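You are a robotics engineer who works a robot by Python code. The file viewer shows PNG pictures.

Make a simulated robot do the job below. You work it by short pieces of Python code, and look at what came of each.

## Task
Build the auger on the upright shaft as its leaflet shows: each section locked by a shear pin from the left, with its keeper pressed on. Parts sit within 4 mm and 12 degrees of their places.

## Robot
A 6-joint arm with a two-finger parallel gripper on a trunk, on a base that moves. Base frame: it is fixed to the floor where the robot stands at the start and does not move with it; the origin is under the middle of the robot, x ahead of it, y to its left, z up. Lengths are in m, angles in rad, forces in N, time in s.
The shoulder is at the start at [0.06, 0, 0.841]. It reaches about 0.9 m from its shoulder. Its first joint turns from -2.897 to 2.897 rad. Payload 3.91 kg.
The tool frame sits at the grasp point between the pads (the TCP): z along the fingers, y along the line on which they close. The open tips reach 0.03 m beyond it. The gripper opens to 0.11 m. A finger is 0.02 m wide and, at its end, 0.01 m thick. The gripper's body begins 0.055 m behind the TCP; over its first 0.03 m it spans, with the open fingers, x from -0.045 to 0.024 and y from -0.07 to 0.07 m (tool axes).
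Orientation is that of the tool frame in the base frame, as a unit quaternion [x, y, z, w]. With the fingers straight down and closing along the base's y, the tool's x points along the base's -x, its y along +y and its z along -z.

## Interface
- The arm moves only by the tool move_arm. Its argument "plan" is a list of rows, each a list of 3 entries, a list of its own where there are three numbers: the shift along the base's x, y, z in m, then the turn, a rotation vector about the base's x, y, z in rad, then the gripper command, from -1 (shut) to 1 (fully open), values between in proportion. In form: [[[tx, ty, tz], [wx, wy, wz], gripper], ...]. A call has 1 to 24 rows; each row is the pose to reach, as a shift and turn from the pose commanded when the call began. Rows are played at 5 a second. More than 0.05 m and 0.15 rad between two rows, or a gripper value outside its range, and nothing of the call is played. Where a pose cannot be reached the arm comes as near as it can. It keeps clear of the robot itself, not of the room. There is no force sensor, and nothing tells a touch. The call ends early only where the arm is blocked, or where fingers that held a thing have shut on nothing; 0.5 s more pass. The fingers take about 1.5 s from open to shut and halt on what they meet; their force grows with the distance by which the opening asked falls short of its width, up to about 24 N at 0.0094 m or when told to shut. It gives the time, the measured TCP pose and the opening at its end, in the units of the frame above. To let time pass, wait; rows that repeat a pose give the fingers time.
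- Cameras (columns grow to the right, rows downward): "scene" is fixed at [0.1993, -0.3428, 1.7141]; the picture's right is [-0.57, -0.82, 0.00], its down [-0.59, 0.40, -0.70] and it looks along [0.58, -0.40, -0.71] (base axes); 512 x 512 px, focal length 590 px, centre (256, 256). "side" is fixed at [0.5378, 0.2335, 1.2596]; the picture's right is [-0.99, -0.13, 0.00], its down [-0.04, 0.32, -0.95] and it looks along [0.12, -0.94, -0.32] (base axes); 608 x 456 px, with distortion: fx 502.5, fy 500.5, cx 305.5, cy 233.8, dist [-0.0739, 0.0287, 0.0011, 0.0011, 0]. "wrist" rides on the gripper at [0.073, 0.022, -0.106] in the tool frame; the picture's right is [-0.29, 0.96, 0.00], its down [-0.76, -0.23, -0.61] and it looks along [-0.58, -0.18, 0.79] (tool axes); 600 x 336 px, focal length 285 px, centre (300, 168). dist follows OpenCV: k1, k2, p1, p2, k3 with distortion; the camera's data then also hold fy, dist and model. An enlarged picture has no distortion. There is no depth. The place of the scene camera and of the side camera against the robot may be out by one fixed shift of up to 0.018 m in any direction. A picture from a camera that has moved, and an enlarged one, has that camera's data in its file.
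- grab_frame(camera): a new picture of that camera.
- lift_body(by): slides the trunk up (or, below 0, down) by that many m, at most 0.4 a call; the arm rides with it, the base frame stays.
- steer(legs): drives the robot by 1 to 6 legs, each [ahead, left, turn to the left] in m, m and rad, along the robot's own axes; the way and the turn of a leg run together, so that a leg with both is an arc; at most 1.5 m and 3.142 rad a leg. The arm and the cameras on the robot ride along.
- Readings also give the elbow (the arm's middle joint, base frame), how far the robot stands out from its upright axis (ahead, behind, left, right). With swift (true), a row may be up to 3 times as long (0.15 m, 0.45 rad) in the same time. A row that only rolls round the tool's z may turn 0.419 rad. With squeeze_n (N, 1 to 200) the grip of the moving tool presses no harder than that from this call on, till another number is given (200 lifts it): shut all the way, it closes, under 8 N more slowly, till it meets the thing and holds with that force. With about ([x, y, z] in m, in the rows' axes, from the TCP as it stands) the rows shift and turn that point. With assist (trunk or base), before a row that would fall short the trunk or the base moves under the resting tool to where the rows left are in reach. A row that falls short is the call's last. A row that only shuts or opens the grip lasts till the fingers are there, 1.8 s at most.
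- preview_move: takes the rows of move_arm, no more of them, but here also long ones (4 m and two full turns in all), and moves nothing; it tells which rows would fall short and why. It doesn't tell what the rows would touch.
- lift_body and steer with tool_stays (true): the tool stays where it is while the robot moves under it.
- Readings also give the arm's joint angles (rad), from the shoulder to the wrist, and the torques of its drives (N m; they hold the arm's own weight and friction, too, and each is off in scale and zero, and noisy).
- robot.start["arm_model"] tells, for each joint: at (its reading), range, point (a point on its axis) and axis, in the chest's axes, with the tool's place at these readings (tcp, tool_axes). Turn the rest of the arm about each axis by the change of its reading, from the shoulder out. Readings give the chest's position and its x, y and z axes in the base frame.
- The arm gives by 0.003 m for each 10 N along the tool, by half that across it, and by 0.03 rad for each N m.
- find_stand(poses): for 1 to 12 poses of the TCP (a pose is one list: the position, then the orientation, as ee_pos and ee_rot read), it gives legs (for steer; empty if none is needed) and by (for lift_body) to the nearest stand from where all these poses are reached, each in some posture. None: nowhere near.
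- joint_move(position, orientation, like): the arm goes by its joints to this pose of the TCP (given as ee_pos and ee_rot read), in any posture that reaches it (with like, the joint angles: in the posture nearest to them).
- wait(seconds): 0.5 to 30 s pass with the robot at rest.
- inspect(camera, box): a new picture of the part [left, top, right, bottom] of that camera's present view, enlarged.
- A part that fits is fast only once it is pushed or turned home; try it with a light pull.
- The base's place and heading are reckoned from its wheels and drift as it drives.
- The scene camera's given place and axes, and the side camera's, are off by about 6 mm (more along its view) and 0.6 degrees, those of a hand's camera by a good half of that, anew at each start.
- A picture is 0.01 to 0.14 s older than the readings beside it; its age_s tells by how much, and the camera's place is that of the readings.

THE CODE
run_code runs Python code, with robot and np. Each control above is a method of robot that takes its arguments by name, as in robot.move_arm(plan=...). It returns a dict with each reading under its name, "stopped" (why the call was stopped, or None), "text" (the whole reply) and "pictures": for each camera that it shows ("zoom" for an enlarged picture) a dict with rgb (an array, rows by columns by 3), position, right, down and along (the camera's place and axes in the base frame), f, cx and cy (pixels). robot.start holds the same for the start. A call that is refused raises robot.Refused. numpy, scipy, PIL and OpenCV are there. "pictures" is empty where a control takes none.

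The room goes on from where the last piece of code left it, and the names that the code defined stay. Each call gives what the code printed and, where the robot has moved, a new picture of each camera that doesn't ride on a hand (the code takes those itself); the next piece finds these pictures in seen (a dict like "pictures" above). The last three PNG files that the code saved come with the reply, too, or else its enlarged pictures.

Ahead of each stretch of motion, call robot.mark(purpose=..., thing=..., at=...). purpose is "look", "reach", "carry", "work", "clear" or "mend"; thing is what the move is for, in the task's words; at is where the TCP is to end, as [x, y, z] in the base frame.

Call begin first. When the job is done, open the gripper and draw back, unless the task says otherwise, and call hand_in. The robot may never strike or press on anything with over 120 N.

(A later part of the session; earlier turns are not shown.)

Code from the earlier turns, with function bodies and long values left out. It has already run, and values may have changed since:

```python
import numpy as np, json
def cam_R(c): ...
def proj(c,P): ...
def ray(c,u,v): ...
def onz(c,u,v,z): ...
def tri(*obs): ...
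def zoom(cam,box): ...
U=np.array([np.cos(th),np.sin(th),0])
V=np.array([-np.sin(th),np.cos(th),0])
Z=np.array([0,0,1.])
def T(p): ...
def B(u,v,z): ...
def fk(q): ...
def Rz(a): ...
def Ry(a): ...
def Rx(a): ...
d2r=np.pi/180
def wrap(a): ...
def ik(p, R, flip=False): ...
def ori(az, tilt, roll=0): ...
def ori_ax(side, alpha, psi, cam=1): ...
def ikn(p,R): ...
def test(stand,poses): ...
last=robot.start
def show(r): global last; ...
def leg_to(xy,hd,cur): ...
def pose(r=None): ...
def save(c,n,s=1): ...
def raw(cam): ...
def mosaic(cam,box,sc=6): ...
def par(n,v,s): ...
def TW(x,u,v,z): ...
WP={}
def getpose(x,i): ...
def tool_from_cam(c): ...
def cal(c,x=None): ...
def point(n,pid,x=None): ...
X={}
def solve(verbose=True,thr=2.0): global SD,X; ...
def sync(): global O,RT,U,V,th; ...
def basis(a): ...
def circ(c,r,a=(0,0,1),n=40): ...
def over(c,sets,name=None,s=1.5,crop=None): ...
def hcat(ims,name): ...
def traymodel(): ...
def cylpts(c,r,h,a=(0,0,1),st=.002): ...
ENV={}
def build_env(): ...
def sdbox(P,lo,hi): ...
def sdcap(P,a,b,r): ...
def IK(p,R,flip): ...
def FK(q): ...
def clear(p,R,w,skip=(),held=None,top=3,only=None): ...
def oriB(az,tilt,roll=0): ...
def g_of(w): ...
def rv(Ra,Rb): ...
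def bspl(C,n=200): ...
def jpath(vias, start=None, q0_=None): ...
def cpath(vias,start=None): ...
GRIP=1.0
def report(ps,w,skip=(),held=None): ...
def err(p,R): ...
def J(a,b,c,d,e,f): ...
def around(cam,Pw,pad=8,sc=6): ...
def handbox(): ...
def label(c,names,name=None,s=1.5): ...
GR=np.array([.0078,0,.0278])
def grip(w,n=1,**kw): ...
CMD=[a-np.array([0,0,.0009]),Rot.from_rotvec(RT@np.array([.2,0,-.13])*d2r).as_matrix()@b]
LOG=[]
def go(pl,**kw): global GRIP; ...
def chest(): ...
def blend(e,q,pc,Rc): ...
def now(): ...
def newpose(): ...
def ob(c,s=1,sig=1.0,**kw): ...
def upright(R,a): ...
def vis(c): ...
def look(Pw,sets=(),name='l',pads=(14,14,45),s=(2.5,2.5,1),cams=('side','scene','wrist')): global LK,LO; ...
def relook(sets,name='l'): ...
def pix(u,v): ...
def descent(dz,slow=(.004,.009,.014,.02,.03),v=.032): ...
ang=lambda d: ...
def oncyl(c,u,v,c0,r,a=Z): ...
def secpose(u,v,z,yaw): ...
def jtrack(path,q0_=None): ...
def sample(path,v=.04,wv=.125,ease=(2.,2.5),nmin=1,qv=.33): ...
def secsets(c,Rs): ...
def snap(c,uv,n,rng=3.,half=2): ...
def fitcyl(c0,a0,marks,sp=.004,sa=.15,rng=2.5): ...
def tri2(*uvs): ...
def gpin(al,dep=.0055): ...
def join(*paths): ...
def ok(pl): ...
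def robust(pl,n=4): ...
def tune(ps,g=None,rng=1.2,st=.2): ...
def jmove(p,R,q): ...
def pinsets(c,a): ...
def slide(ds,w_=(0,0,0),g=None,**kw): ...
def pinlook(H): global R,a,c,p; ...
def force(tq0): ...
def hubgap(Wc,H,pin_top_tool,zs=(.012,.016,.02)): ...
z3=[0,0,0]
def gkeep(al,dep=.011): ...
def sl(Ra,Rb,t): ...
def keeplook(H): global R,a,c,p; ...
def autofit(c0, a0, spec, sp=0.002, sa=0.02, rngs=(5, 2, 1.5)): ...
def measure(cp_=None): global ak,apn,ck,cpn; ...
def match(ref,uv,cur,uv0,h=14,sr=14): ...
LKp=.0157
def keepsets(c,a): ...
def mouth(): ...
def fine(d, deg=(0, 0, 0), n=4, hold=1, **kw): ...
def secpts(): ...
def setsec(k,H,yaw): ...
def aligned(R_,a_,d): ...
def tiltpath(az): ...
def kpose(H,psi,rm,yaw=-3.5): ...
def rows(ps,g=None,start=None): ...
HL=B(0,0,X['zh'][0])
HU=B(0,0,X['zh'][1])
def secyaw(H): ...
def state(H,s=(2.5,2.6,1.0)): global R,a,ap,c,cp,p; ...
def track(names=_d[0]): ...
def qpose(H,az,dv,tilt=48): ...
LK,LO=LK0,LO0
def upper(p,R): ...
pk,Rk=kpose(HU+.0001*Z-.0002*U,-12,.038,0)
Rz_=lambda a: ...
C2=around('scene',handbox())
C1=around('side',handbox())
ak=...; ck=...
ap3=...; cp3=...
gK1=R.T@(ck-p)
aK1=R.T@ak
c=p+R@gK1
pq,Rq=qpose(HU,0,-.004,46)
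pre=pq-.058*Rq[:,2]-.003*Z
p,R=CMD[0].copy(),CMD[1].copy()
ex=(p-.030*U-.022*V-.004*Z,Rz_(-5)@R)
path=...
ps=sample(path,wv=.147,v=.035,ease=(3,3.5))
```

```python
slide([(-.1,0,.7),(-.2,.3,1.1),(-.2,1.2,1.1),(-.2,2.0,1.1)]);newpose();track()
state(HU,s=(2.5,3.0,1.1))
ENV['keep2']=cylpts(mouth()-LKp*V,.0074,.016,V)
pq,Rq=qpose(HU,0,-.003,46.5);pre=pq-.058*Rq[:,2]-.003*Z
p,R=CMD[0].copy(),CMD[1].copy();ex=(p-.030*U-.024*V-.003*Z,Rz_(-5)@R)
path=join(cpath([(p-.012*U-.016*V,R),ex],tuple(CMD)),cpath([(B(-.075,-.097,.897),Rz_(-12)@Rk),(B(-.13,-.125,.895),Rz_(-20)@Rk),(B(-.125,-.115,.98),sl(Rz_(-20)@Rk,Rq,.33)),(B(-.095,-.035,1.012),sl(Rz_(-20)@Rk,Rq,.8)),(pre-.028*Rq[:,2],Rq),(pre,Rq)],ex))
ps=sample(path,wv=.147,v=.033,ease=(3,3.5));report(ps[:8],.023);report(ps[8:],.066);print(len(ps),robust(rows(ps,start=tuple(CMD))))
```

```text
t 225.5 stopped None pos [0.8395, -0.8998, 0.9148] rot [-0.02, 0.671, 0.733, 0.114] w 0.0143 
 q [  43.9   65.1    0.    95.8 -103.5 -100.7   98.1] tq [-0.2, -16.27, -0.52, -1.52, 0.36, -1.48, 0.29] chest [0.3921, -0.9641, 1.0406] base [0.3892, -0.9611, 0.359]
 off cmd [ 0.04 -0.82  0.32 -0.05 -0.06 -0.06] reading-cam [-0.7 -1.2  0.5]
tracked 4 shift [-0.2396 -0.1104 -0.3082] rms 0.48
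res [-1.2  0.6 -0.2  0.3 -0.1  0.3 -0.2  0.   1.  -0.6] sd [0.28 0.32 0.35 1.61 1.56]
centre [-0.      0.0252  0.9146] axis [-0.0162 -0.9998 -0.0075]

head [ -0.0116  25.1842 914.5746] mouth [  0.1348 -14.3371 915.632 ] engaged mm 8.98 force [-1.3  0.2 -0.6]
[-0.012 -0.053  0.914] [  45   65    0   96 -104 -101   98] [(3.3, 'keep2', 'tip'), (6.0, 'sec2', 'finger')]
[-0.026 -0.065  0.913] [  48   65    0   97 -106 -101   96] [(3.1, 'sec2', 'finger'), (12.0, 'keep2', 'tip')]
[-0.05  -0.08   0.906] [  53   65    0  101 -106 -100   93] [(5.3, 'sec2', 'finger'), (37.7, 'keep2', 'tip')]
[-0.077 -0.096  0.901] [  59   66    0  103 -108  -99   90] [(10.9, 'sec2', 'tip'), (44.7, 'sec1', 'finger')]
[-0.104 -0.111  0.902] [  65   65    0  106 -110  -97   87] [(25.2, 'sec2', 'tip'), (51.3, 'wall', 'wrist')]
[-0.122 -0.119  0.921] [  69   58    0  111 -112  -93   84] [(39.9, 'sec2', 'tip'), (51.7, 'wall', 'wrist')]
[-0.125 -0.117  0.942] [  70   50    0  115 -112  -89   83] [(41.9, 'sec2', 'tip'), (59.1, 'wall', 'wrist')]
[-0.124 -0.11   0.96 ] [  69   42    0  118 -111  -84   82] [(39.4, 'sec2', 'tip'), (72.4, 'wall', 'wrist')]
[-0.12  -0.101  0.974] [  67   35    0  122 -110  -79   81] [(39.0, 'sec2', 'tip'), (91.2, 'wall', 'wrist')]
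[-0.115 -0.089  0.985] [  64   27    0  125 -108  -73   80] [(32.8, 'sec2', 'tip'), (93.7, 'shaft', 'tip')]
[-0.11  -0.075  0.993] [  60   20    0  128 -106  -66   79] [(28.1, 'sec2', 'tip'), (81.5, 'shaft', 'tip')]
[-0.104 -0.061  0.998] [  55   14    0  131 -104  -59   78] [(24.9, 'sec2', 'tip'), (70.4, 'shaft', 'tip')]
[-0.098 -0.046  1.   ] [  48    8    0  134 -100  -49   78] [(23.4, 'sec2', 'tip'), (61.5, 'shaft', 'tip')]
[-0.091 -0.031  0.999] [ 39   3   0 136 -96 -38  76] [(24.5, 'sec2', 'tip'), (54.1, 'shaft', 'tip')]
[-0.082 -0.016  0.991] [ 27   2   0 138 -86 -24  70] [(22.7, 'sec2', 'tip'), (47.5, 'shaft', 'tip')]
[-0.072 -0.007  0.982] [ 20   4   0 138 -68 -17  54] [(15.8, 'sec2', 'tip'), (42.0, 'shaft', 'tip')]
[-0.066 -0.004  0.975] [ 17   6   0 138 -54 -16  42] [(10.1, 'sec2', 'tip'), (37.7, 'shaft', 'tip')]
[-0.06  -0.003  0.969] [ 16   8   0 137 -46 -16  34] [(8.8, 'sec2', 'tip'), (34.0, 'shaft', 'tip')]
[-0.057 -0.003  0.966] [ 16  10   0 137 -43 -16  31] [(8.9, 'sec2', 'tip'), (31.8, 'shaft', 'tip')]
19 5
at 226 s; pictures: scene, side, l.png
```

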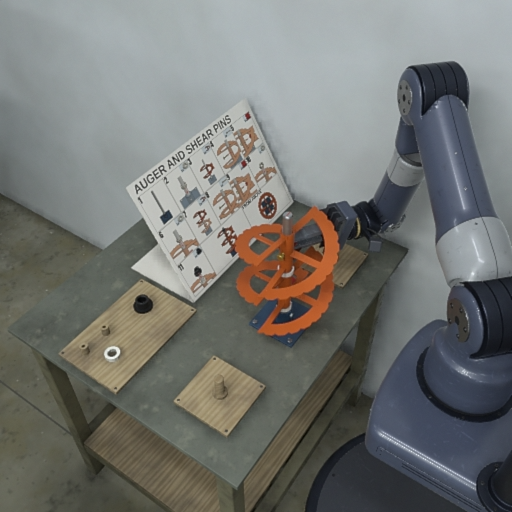

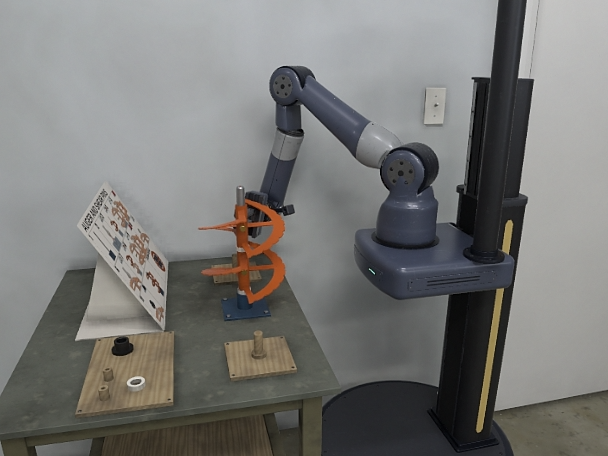

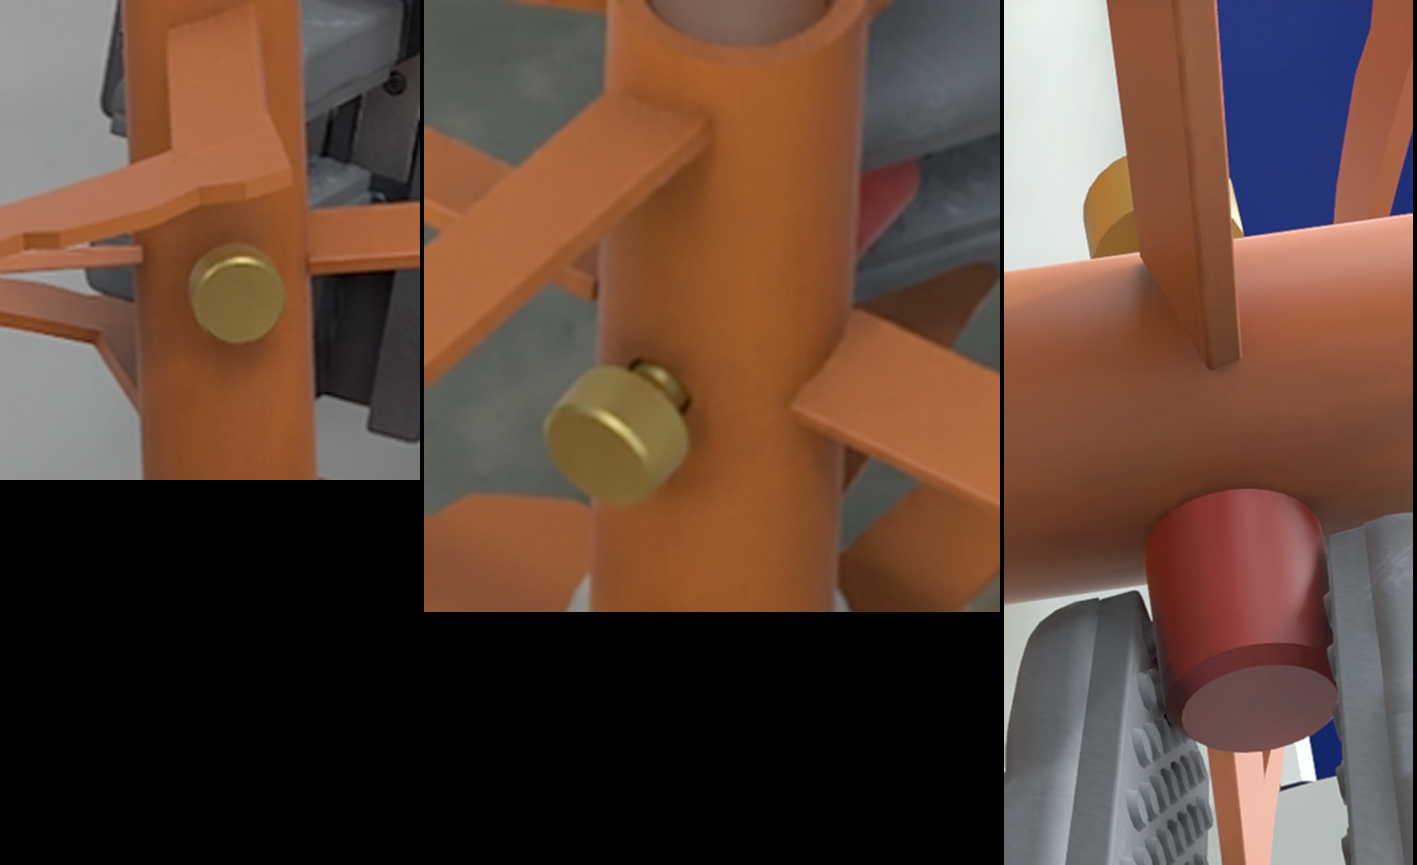

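```python
ex=(p-.028*U-.030*V-.008*Z,Rz_(-4)@R)
path=join(cpath([(p-.006*U-.013*V-.0003*Z,R),(p-.013*U-.022*V-.001*Z,R),ex],tuple(CMD)),cpath([(B(-.075,-.10,.893),Rz_(-12)@Rk),(B(-.125,-.122,.893),Rz_(-20)@Rk),(B(-.122,-.112,.98),sl(Rz_(-20)@Rk,Rq,.33)),(B(-.095,-.035,1.012),sl(Rz_(-20)@Rk,Rq,.8)),(pre-.028*Rq[:,2],Rq),(pre,Rq)],ex))
ps=sample(path,wv=.147,v=.033,ease=(5,3.5));report(ps[:7],.022)
g0=g_of(.022);gs=np.interp(np.arange(len(ps)),[6,14],[g0,g_of(.067)]);pl=rows(ps,start=tuple(CMD))
for r_,g_ in zip(pl,gs): r_[2]=float(g_)
assert len(pl)<25 and robust(pl,2)==3
robot.mark(purpose='clear',thing='second keeper',at=ex[0].tolist())
grip(.022)
robot.mark(purpose='reach',thing='second shear pin and keeper',at=pq.tolist())
go(pl);p,R=newpose()
look([HU+.03*V,HU-.03*V],pinsets(HU+.0252*V-.0004*Z,-V)[:2]+keepsets(HU-.0300*V-.001*Z,V),s=(2.5,2.5,1.2),pads=(10,8,30));print(secyaw(HU),secyaw(HL))
```

```text
[-0.009 -0.052  0.914] [  45   65    0   96 -104 -101   98] [(3.4, 'keep2', 'tip'), (6.8, 'sec2', 'tip')]
[-0.015 -0.061  0.913] [  46   65    0   95 -105 -101   98] [(4.7, 'keep2', 'tip'), (6.9, 'sec2', 'finger')]
[-0.027 -0.073  0.909] [  49   66    0   96 -106 -101   97] [(7.3, 'sec2', 'finger'), (18.8, 'keep2', 'tip')]
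[-0.047 -0.084  0.902] [  53   66    0   99 -107 -100   94] [(11.1, 'sec2', 'finger'), (37.8, 'sec1', 'finger')]
[-0.073 -0.098  0.897] [  58   67    0  102 -108  -99   90] [(15.7, 'sec2', 'tip'), (40.7, 'sec1', 'finger')]
[-0.101 -0.111  0.899] [  64   65    0  106 -110  -97   87] [(24.7, 'sec2', 'tip'), (51.4, 'wall', 'wrist')]
[-0.118 -0.116  0.919] [  68   58    0  111 -111  -93   84] [(35.5, 'sec2', 'tip'), (54.0, 'wall', 'wrist')]
t 226.1 stopped None pos [0.8394, -0.8993, 0.9143] rot [-0.02, 0.671, 0.733, 0.114] w 0.0224 
 q [  43.8   65.1    0.    95.9 -103.4 -100.6   98. ] tq [0.03, -15.78, -0.68, -1.83, 0.31, -1.55, 0.28] chest [0.3921, -0.9641, 1.0406] base [0.3892, -0.9611, 0.359]
 off cmd [ 0.1  -0.01 -0.11 -0.07 -0.03 -0.06] reading-cam [-0.7 -1.5  0.5]
t 231.2 stopped None pos [0.7775, -0.8765, 0.9662] rot [-0.165, 0.904, 0.068, 0.389] w 0.0668 
 q [ 16.    9.5   0.  136.8 -44.7 -16.4  32.2] tq [0.24, -4.95, -0.74, -5.99, 0.0, -1.14, 0.31] chest [0.3906, -0.965, 1.041] base [0.3892, -0.9611, 0.359]
 off cmd [ 0.81 -1.82  0.55 -0.22 -0.01  0.19] reading-cam [-1.3 -0.7 -0.6]
(np.float64(0.12), 0.94) (np.float64(-0.39), 0.99)
at 231 s; pictures: scene, side, l.png
```

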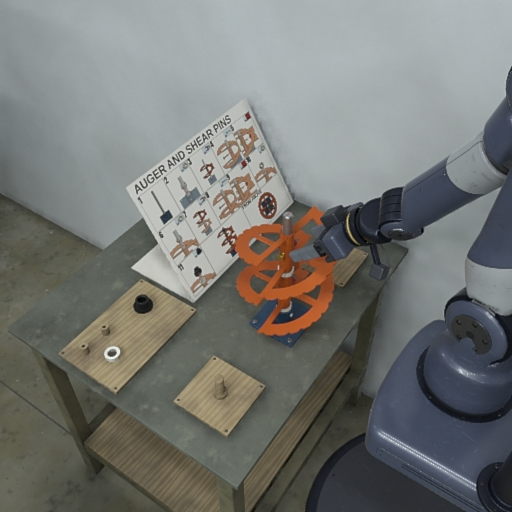

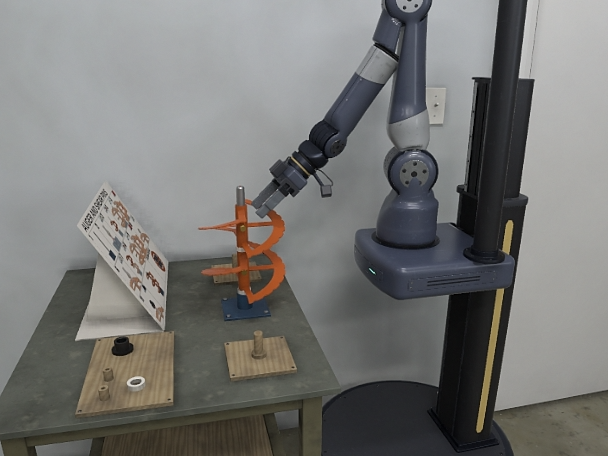

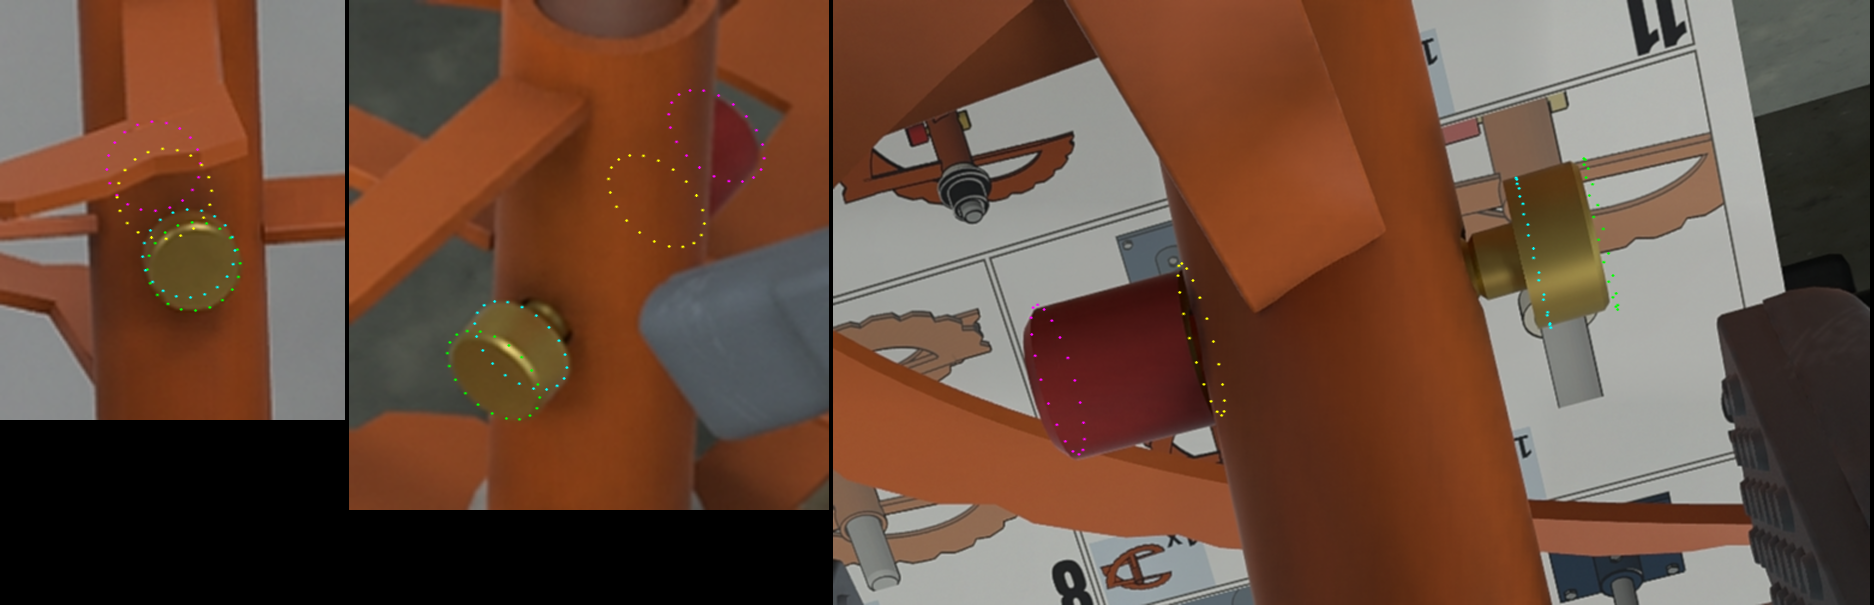

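```python
ps=sample(cpath([(pq-.03*Rq[:,2]-.001*Z,Rq),(pq,Rq)],tuple(CMD)),v=.016,ease=(2,3))
assert min(clear(*a_,.067,['pin2','keep2'])[0][0] for a_ in ps)>4
go(rows(ps,start=tuple(CMD)));p,R=newpose();tq0=np.array(last['joint torques'])
pc=T(p+R@[0,0,.0205])*1000;print('pad centre',pc)
assert np.abs(LOG[-1][:3]).max()<2.5
robot.mark(purpose='work',thing='second keeper (press on)',at=(pq-.002*V).tolist())
d=(V*np.clip(-6.2-pc[1],-3.3,0)/1000).tolist()
go([[d,z3,g_of(.062)],[d,z3,-1]],squeeze_n=200);p,R=newpose();print(force(tq0),T(p+R@[0,0,.0205])*1000)
look([HU+.03*V,HU-.03*V],[],s=(2.5,2.5,1.2),pads=(10,8,30),cams=('side','wrist'))
```

```text
t 232.9 stopped None pos [0.816, -0.8576, 0.9303] rot [-0.165, 0.904, 0.068, 0.389] w 0.0668 
 q [ 12.5  23.    0.  131.4 -24.4 -22.1  14. ] tq [0.25, -8.09, -0.62, -4.05, -0.03, -1.26, 0.3] chest [0.3908, -0.9649, 1.041] base [0.3892, -0.9611, 0.359]
 off cmd [ 1.33  1.25  1.19 -0.22 -0.07  0.2 ] reading-cam [-1.2  0.5 -0.2]
pad centre [  1.3439  -1.7581 916.432 ]
t 238.3 stopped None pos [0.8167, -0.8613, 0.9306] rot [-0.164, 0.904, 0.068, 0.388] w 0.0517 
 q [ 13.3  22.9   0.  131.5 -25.5 -22.1  14.5] tq [-0.12, -7.97, -0.71, -3.94, 0.03, -0.93, 0.25] chest [0.3908, -0.9649, 1.041] base [0.3892, -0.9611, 0.359]
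 off cmd [ 0.04  0.96  0.9  -0.21  0.02  0.12] reading-cam [-0.5  0.4  0.4]
[ 0.1  0.7 -0.5] [  0.0386  -5.3609 916.1138]
at 239 s; pictures: scene, side, l.png
```

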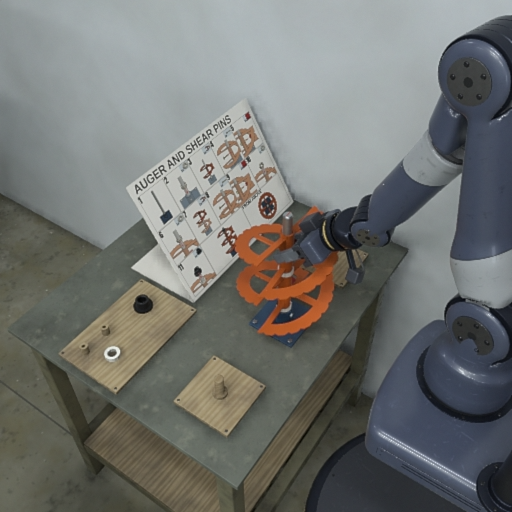

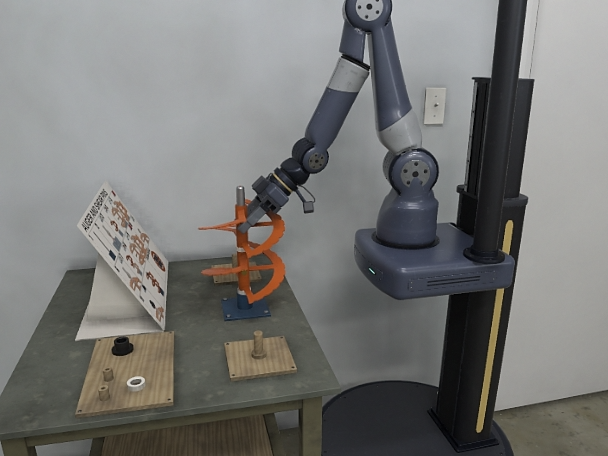

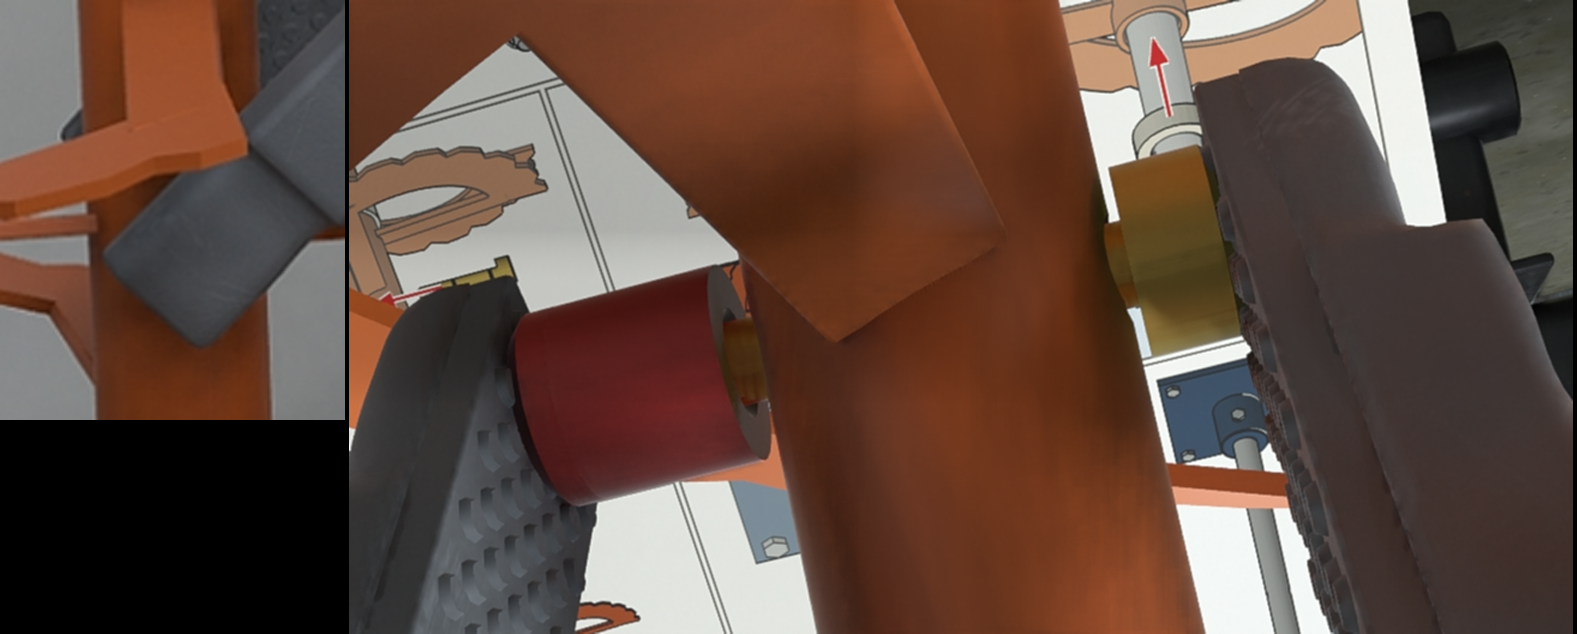

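```python
ENV['keep2']=cylpts(HU-.032*V,.0074,.016,V)
p,R=CMD[0].copy(),CMD[1].copy();back=p-.055*R[:,2]
g=g_of(.062);ps=sample(cpath([(back,R)],tuple(CMD)),v=.022);print(min(clear(*a_,.062,['pin2','keep2'])[0] for a_ in ps))
robot.mark(purpose='clear',thing='second shear pin and keeper',at=back.tolist())
go([[z3,z3,g]]+rows(ps,g,tuple(CMD)));p,R=newpose()
look([HU+.025*V,HU-.035*V],pinsets(HU+.0208*V-.0004*Z,-V)[:2]+keepsets(HU-.0316*V-.0004*Z,V),s=(2.5,2.5,1.4),pads=(8,8,24));print(secyaw(HU))
for az in(-20,-10,0,15,25,30,35,40,50,60):
    Rg=oriB(az,45);pg=WP['ringC'](X)-.005*Z-Rg@GR;print(az,clear(pg,Rg,.044,['ringC']),np.round(IK(pg,Rg,1)/d2r))
```

```text
(5.2, 'sec2', 'finger')
t 241.3 stopped None pos [0.7798, -0.8757, 0.9678] rot [-0.164, 0.904, 0.068, 0.388] w 0.0616 
 q [ 15.9   9.8   0.  136.4 -44.2 -16.1  31.9] tq [-0.02, -4.96, -0.63, -5.76, 0.07, -1.14, 0.27] chest [0.3905, -0.965, 1.041] base [0.3892, -0.9611, 0.359]
 off cmd [ 0.94  0.68  0.15 -0.23 -0.    0.06] reading-cam [-1.1  0.   0.5]
(np.float64(0.12), 0.94)
-20 [(20.4, 'holderB', 'tip'), (30.7, 'table', 'cam'), (39.3, 'holderA', 'tip')] [-31.  77.   0.  59. 107. -35. -68.]
-10 [(25.2, 'holderB', 'tip'), (30.7, 'table', 'cam'), (35.3, 'holderA', 'tip')] [-29.  75.   0.  65.  95. -27. -65.]
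0 [(30.3, 'holderA', 'tip'), (30.4, 'holderB', 'tip'), (30.7, 'table', 'cam')] [-27.  74.   0.  68.  78. -19. -57.]
15 [(23.1, 'holderA', 'tip'), (30.7, 'table', 'cam'), (36.6, 'holderB', 'tip')] [-22.  73.   0.  71.  30. -11. -24.]
25 [(20.0, 'holderA', 'tip'), (30.7, 'table', 'cam'), (41.0, 'holderB', 'tip')] [-19.  73.   0.  72. -23. -10.  19.]
30 [(19.2, 'holderA', 'tip'), (30.7, 'table', 'cam'), (39.9, 'holderB', 'tip')] [-18.  73.   0.  71. -45. -12.  36.]
35 [(19.1, 'holderA', 'tip'), (30.7, 'table', 'cam'), (36.0, 'sec2', 'fore')] [-16.  74.   0.  70. -62. -15.  48.]
40 [(19.5, 'holderA', 'tip'), (28.8, 'sec2', 'fore'), (30.7, 'table', 'cam')] [-15.  74.   0.  69. -75. -18.  56.]
50 [(18.2, 'sec2', 'fore'), (21.4, 'holderA', 'tip'), (30.7, 'table', 'cam')] [-12.  75.   0.  65. -93. -26.  64.]
60 [(12.9, 'sec2', 'fore'), (18.5, 'holderA', 'finger'), (26.5, 'holderB', 'tip')] [ -10.   77.    0.   60. -105.  -34.   68.]
at 241 s; pictures: scene, side, l.png
```

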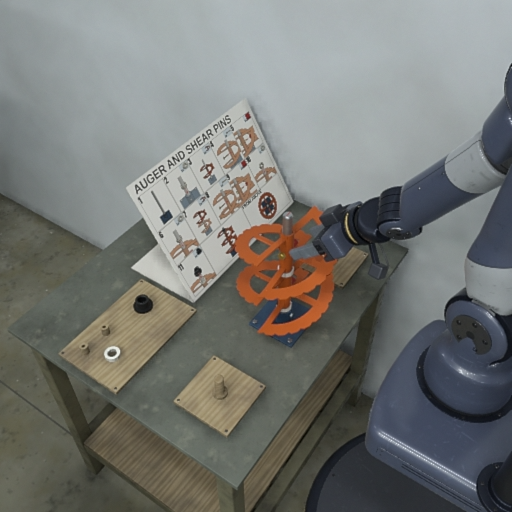

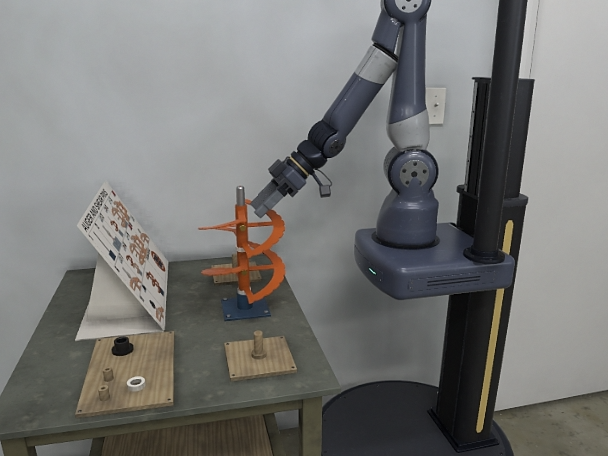

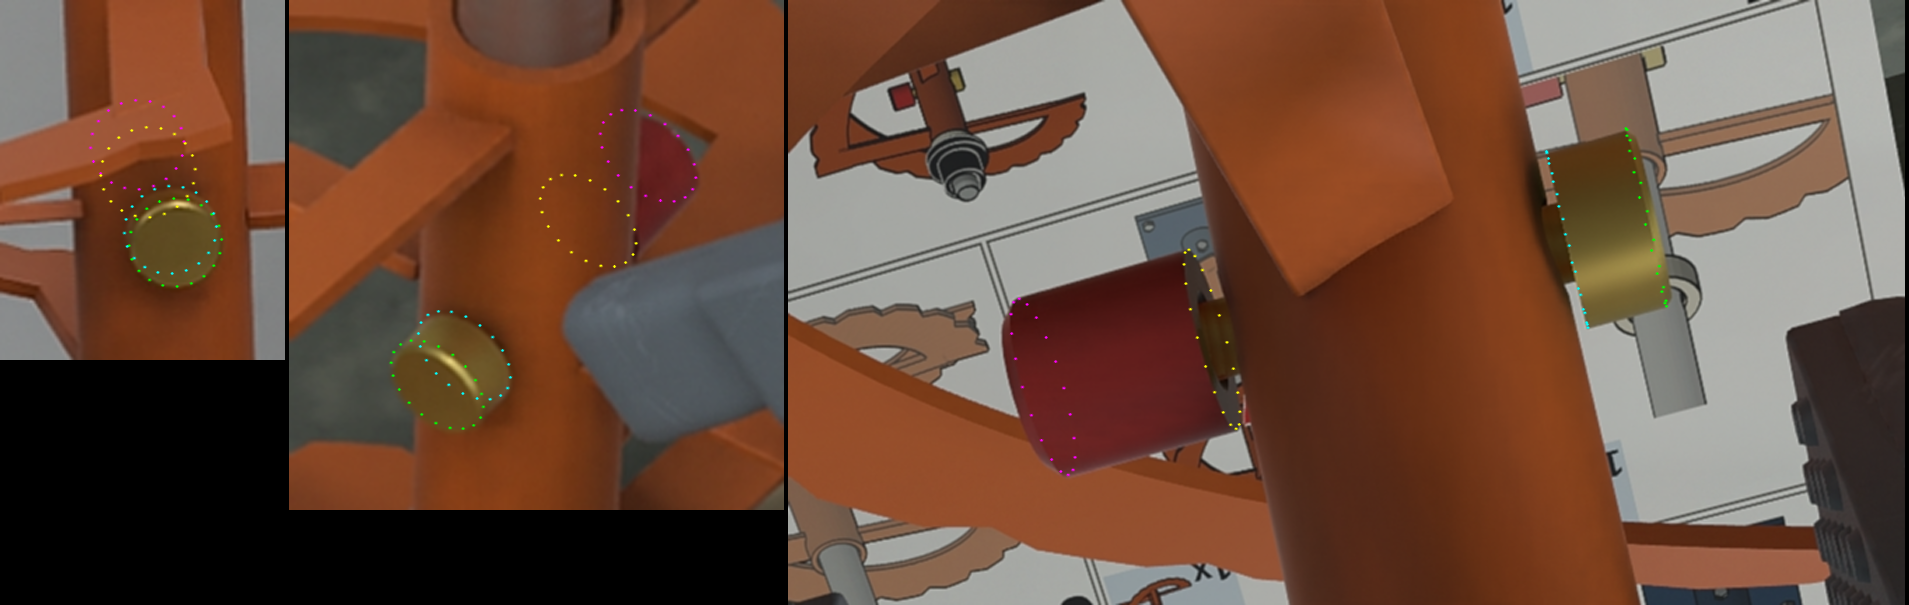

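```python
Rg=oriB(36,45);pg=WP['ringC'](X)-.005*Z-Rg@GR
p,R=CMD[0].copy(),CMD[1].copy()
path=cpath([(p-.05*R[:,2],R),(B(-.105,.09,1.01),oriB(25,45)),(B(-.01,.27,.98),oriB(46,45)),(B(.15,.32,.88),oriB(42,45)),(pg+.075*Z-.01*Rg[:,2]+.005*V,Rg),(pg+.03*Z,Rg),(pg+.005*Z,Rg)],tuple(CMD))
ps=sample(path,v=.043,ease=(2,4));report(ps[:4],.062);report(ps[4:],.044,skip=['ringC'])
pl=rows(ps,[g,g_of(.044),g_of(.044),g_of(.044)],tuple(CMD));print(len(pl),robust(pl))
c=WP['ringC'](X);look([c,c-.01*Z],[circ(c,.016),circ(c-.01*Z,.016)],cams=('side','scene'),s=(2,2,1))
```

```text
[-0.062 -0.005  0.974] [ 17   7   0 137 -53 -15  40] [(10.8, 'sec2', 'tip'), (33.1, 'shaft', 'tip')]
[-0.075  0.001  0.986] [ 17   2   0 138 -70 -14  56] [(24.1, 'sec2', 'tip'), (45.3, 'shaft', 'tip')]
[-0.086  0.017  0.997] [ 16  -3   0 139 -88 -15  73] [(40.5, 'sec2', 'tip'), (46.6, 'shaft', 'tip')]
[-0.091  0.047  1.003] [  12   -5    0  139 -100  -17   83] [(47.0, 'shaft', 'tip'), (48.9, 'sec2', 'tip')]
[-0.089  0.081  1.003] [   5   -5    0  138 -101  -18   84] [(58.5, 'sec2', 'tip'), (69.8, 'shaft', 'tip')]
[-0.079  0.12   1.001] [ -2  -1   0 136 -98 -17  81] [(48.7, 'sec2', 'tip'), (96.4, 'shaft', 'finger')]
[-0.064  0.159  0.996] [ -9   4   0 132 -92 -16  76] [(53.2, 'sec2', 'tip'), (106.8, 'shaft', 'body')]
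[-0.044  0.195  0.989] [-15  10   0 128 -86 -15  70] [(70.2, 'sec2', 'finger'), (119.5, 'shaft', 'body')]
[-0.019  0.228  0.978] [-18  17   0 122 -82 -15  66] [(69.8, 'sec2', 'body'), (131.1, 'shaft', 'body')]
[0.009 0.255 0.964] [-21  24   0 116 -79 -15  63] [(79.4, 'sec2', 'body'), (145.5, 'shaft', 'body')]
[0.04  0.277 0.947] [-22  30   0 110 -78 -15  62] [(87.5, 'sec2', 'body'), (145.9, 'shaft', 'wrist')]
[0.074 0.292 0.927] [-22  37   0 103 -78 -15  62] [(97.3, 'sec2', 'wrist'), (136.9, 'sec1', 'cam')]
[0.108 0.301 0.905] [-22  43   0  97 -79 -15  63] [(85.6, 'sec2', 'wrist'), (125.7, 'sec1', 'cam')]
[0.143 0.304 0.881] [-21  49   0  90 -81 -15  66] [(79.8, 'sec2', 'wrist'), (117.0, 'pegN', 'cam')]
[0.176 0.299 0.856] [-19  55   0  84 -82 -14  68] [(74.2, 'sec2', 'wrist'), (98.7, 'pegN', 'cam')]
[0.203 0.287 0.827] [-17  61   0  78 -81 -14  67] [(67.0, 'sec2', 'wrist'), (83.1, 'holderA', 'tip')]
[0.219 0.278 0.794] [-16  66   0  74 -76 -14  62] [(46.7, 'holderA', 'tip'), (53.0, 'sec2', 'fore')]
[0.224 0.276 0.767] [-16  70   0  72 -71 -15  56] [(27.0, 'holderA', 'tip'), (43.0, 'holderB', 'tip')]
[0.224 0.275 0.751] [-16  72   0  71 -67 -15  52] [(19.6, 'holderA', 'tip'), (37.5, 'holderB', 'tip')]
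[0.225 0.275 0.744] [-16  73   0  70 -66 -15  51] [(19.2, 'holderA', 'tip'), (35.7, 'table', 'cam')]
20 5
at 241 s; pictures: scene, side, l.png
```

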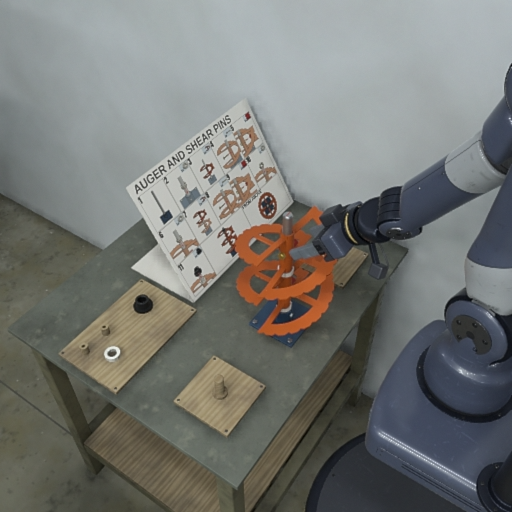

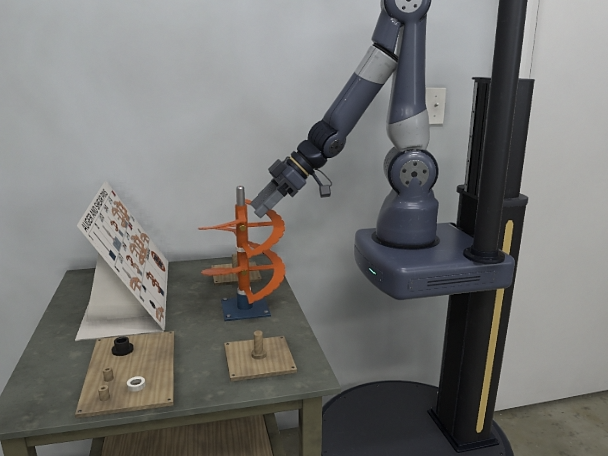

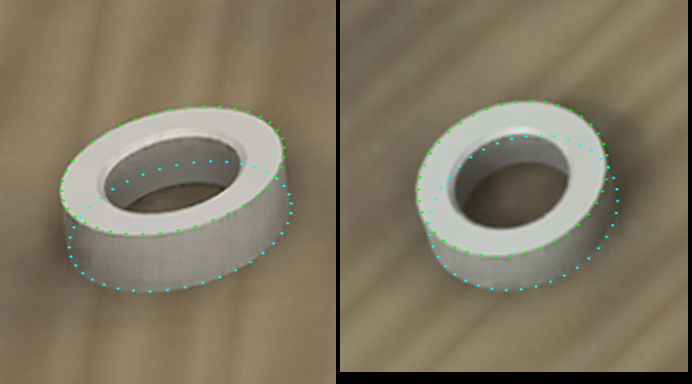

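```python
robot.mark(purpose='reach',thing='third spacer ring',at=pg.tolist())
r=go(pl);p,R=newpose();e=pg-p;print(RT.T@e*1000);assert r['stopped'] is None and np.linalg.norm(e[:2])<.003
d=(e*[.4,.4,1]).tolist()
go([[d,z3,GRIP],[d,z3,GRIP],[d,z3,-1]],squeeze_n=14);p,R=newpose()
HR=R.T@(WP['ringC'](X)-.005*Z-p);print(HR);HR[1]=0;HA=R.T@Z
HELD=cylpts(HR-.005*HA,.016,.01,HA);ENV.pop('ringC')
Rs=upright(oriB(28,45),HA);top=B(0,0,X['zt'][0]+.005+.012)-Rs@HR
p,R=CMD[0].copy(),CMD[1].copy()
path=cpath([(p+.035*Z,R),(p+.10*Z-.01*U+.005*V,R),(B(.11,.21,1.01),oriB(42,45)),(top+.055*Z+.04*V+.015*U,oriB(32,45)),(top+.025*Z,Rs),(top,Rs)],tuple(CMD))
ps=sample(path,ease=(2.5,3));c1=min(clear(*a_,.031,held=HELD)[0] for a_ in ps[:-2]);print(c1,np.round(jtrack(ps)[:,4:6].T/d2r));pl=rows(ps,start=tuple(CMD))
if .028<last['width']<.034 and robust(pl,2)==3 and c1[0]>15:
    robot.mark(purpose='carry',thing='third spacer ring',at=(HU+.055*Z-Rs@HR).tolist())
    go(pl);p,R=newpose();c=p+R@HR;a=R@HA
    look([c,B(0,0,X['zt'][0])],[circ(c+.005*a,.016,a),circ(c-.005*a,.016,a),circ(B(0,0,X['zt'][0]-.0035),.0095)],s=(2,2,.9))
```

```text
t 246.4 stopped None pos [0.944, -0.516, 0.7459] rot [-0.436, 0.814, 0.183, 0.337] w 0.0455 
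 q [-15.6  72.7   0.   70.4 -66.2 -15.7  51. ] tq [0.01, -19.99, -0.63, -5.77, 0.12, -0.84, 0.24] chest [0.3906, -0.9622, 1.0406] base [0.3892, -0.9611, 0.359]
 off cmd [ 0.28 -1.23  1.49  0.22 -0.03  0.  ] reading-cam [-0.5  0.3  0.1]
[-0.2827  1.23   -6.4899]
t 248.1 stopped None pos [0.9435, -0.5149, 0.7369] rot [-0.436, 0.815, 0.181, 0.335] w 0.0301 
 q [-15.7  73.7   0.   69.8 -65.6 -15.6  50.4] tq [0.02, -19.73, -0.61, -5.84, 0.16, -0.76, 0.19] chest [0.3906, -0.9622, 1.0406] base [0.3892, -0.9611, 0.359]
 off cmd [ 0.2  -0.74  0.33  0.1   0.24 -0.01] reading-cam [-0.4  0.5 -1.2]
[0.0069 0.0002 0.0271]
(26.3, 'holderA', 'tip') [[ -67.  -73.  -81.  -87.  -94. -101. -107. -112. -117. -121. -124. -127. -128. -128. -127. -124. -122.]
 [ -15.  -15.  -14.  -15.  -16.  -18.  -20.  -22.  -25.  -28.  -32.  -36.  -40.  -43.  -45.  -44.  -43.]]
t 252.6 stopped None pos [0.8192, -0.8618, 1.0498] rot [-0.38, 0.843, 0.158, 0.346] w 0.0301 
 q [  26.2    7.     0.   116.3 -122.7  -43.    86.9] tq [0.18, -5.91, -0.58, -8.03, 0.58, -0.09, 0.22] chest [0.3914, -0.9651, 1.0398] base [0.3892, -0.9611, 0.359]
 off cmd [0.4  1.   1.4  0.03 0.14 0.21] reading-cam [-1.1 -0.6 -0.5]
at 253 s; pictures: scene, side, l.png
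```

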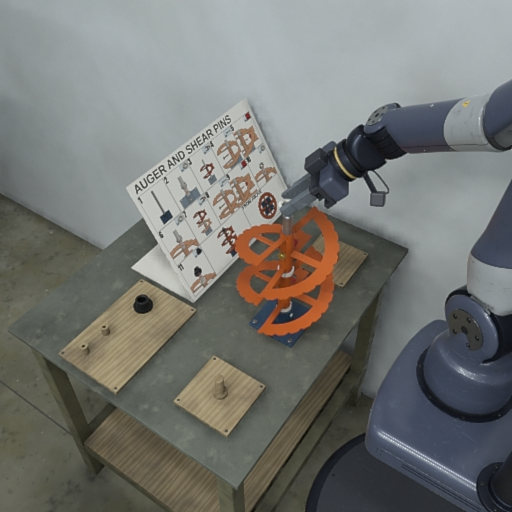

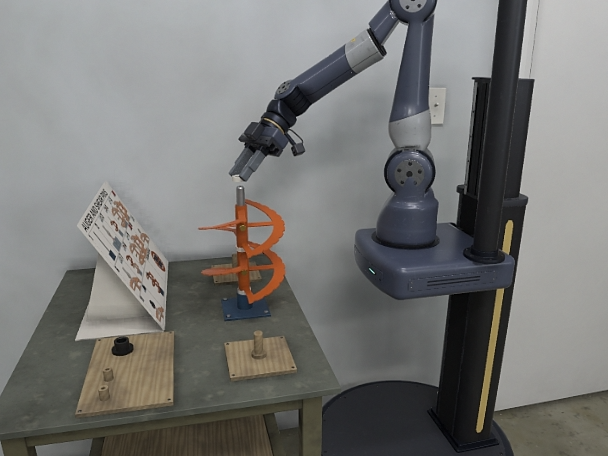

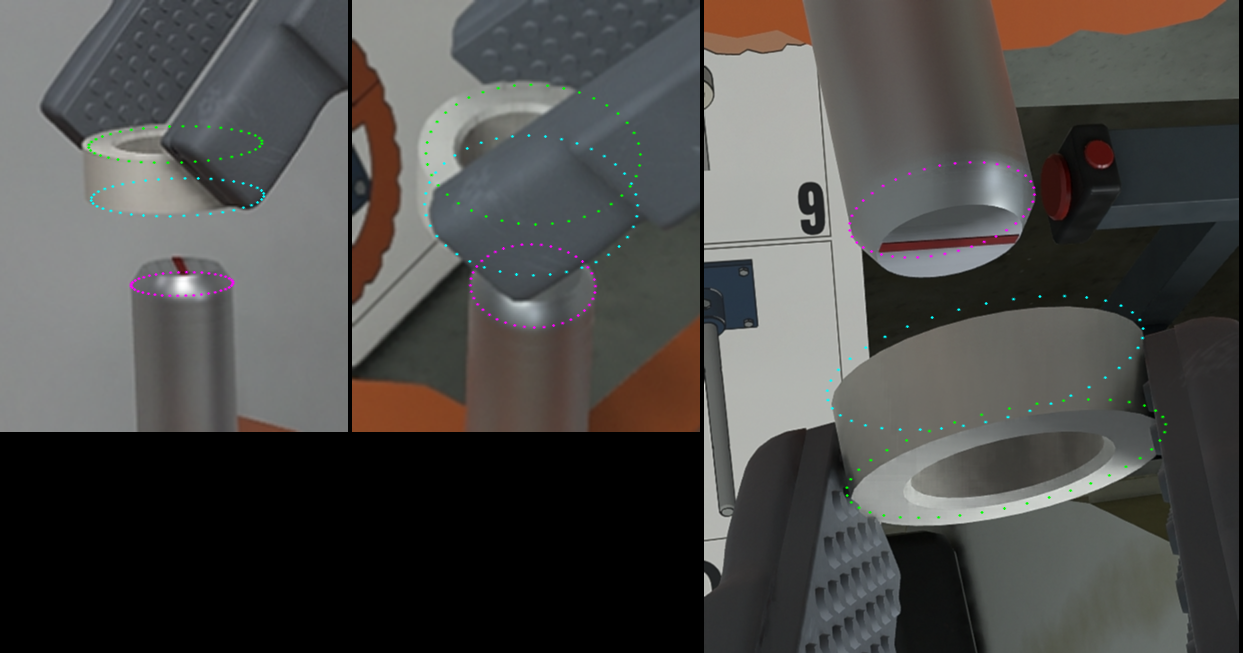

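```python
c,a=fitcyl(p+R@HR+.0012*U,R@HA,[((.016,None),[(82,165),(84,190),(840,450),(1147,360)]),((.016,-.005),[(125,214),(175,215),(880,353),(960,320),(1050,306),(1115,314)]),((.016,.005),[(110,130),(900,523),(1000,519),(1100,489),(440,108),(510,82)])],rng=2)
HR=R.T@(c-p);HA=R.T@a
d=B(0,0,0)-c+.5*(p-CMD[0]);d[2]=0;dz=(HU[2]+.055+.0003)-c[2]+.5*(p-CMD[0])[2];print(RT.T@d*1000,dz)
pl=[[(d+z*Z).tolist(),z3,-1] for z in descent(dz,slow=(.003,.008,.013,.018,.025),v=.014)]
cl=clear(p+d+dz*Z,R,.031,top=4);print(cl,ok(pl))
if np.linalg.norm(d)<.004 and a@Z>.998 and cl[0][0]>1:
    go(pl);p,R=newpose();c=p+R@HR;a=R@HA;print(T(c))
    look([c],[circ(HU+.06*Z,.016),circ(HU+.05*Z,.016)],pads=(16,16,55),s=(2,2,.9))
    LK0,LO0=LK,LO;cb=WP['bush'](X);look([cb,cb-.024*Z],[circ(cb,.0145),circ(cb-.024*Z,.0215)],cams=('side','scene'),s=(3,3,1),pads=(16,14,1),name='m');print(T(cb))
```

```text
res [-0.2 -0.4 -0.9 -3.9 -0.1 -0.2 -0.2 -0.2  0.   0.4 -0.  -0.3  0.1  0.4 -0.3 -0.7] sd [0.18 0.16 0.09 0.26 0.23]
centre [0.0015 0.0015 1.0268] axis [ 0.0002 -0.0015  1.    ]
[-1.3278 -1.0195  0.    ] -0.05553708853490169
[(1.9, 'sec2', 'tip'), (5.6, 'shaft', 'tip'), (44.1, 'keep2', 'tip'), (45.3, 'pin2', 'tip')] True
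t 254.8 stopped None pos [0.8194, -0.8623, 0.9946] rot [-0.38, 0.843, 0.158, 0.346] w 0.0299 
 q [  26.6   14.9    0.   120.5 -109.9  -37.8   69.8] tq [0.28, -7.87, -0.75, -7.37, 0.34, -0.48, 0.3] chest [0.3915, -0.9651, 1.0398] base [0.3892, -0.9611, 0.359]
 off cmd [1.31 0.55 0.83 0.01 0.07 0.21] reading-cam [-0.7  0.4  0.4]
[0.0011 0.     0.9707]
[0.2733 0.1496 0.7327]
at 255 s; pictures: scene, side, l.png, m.png
```

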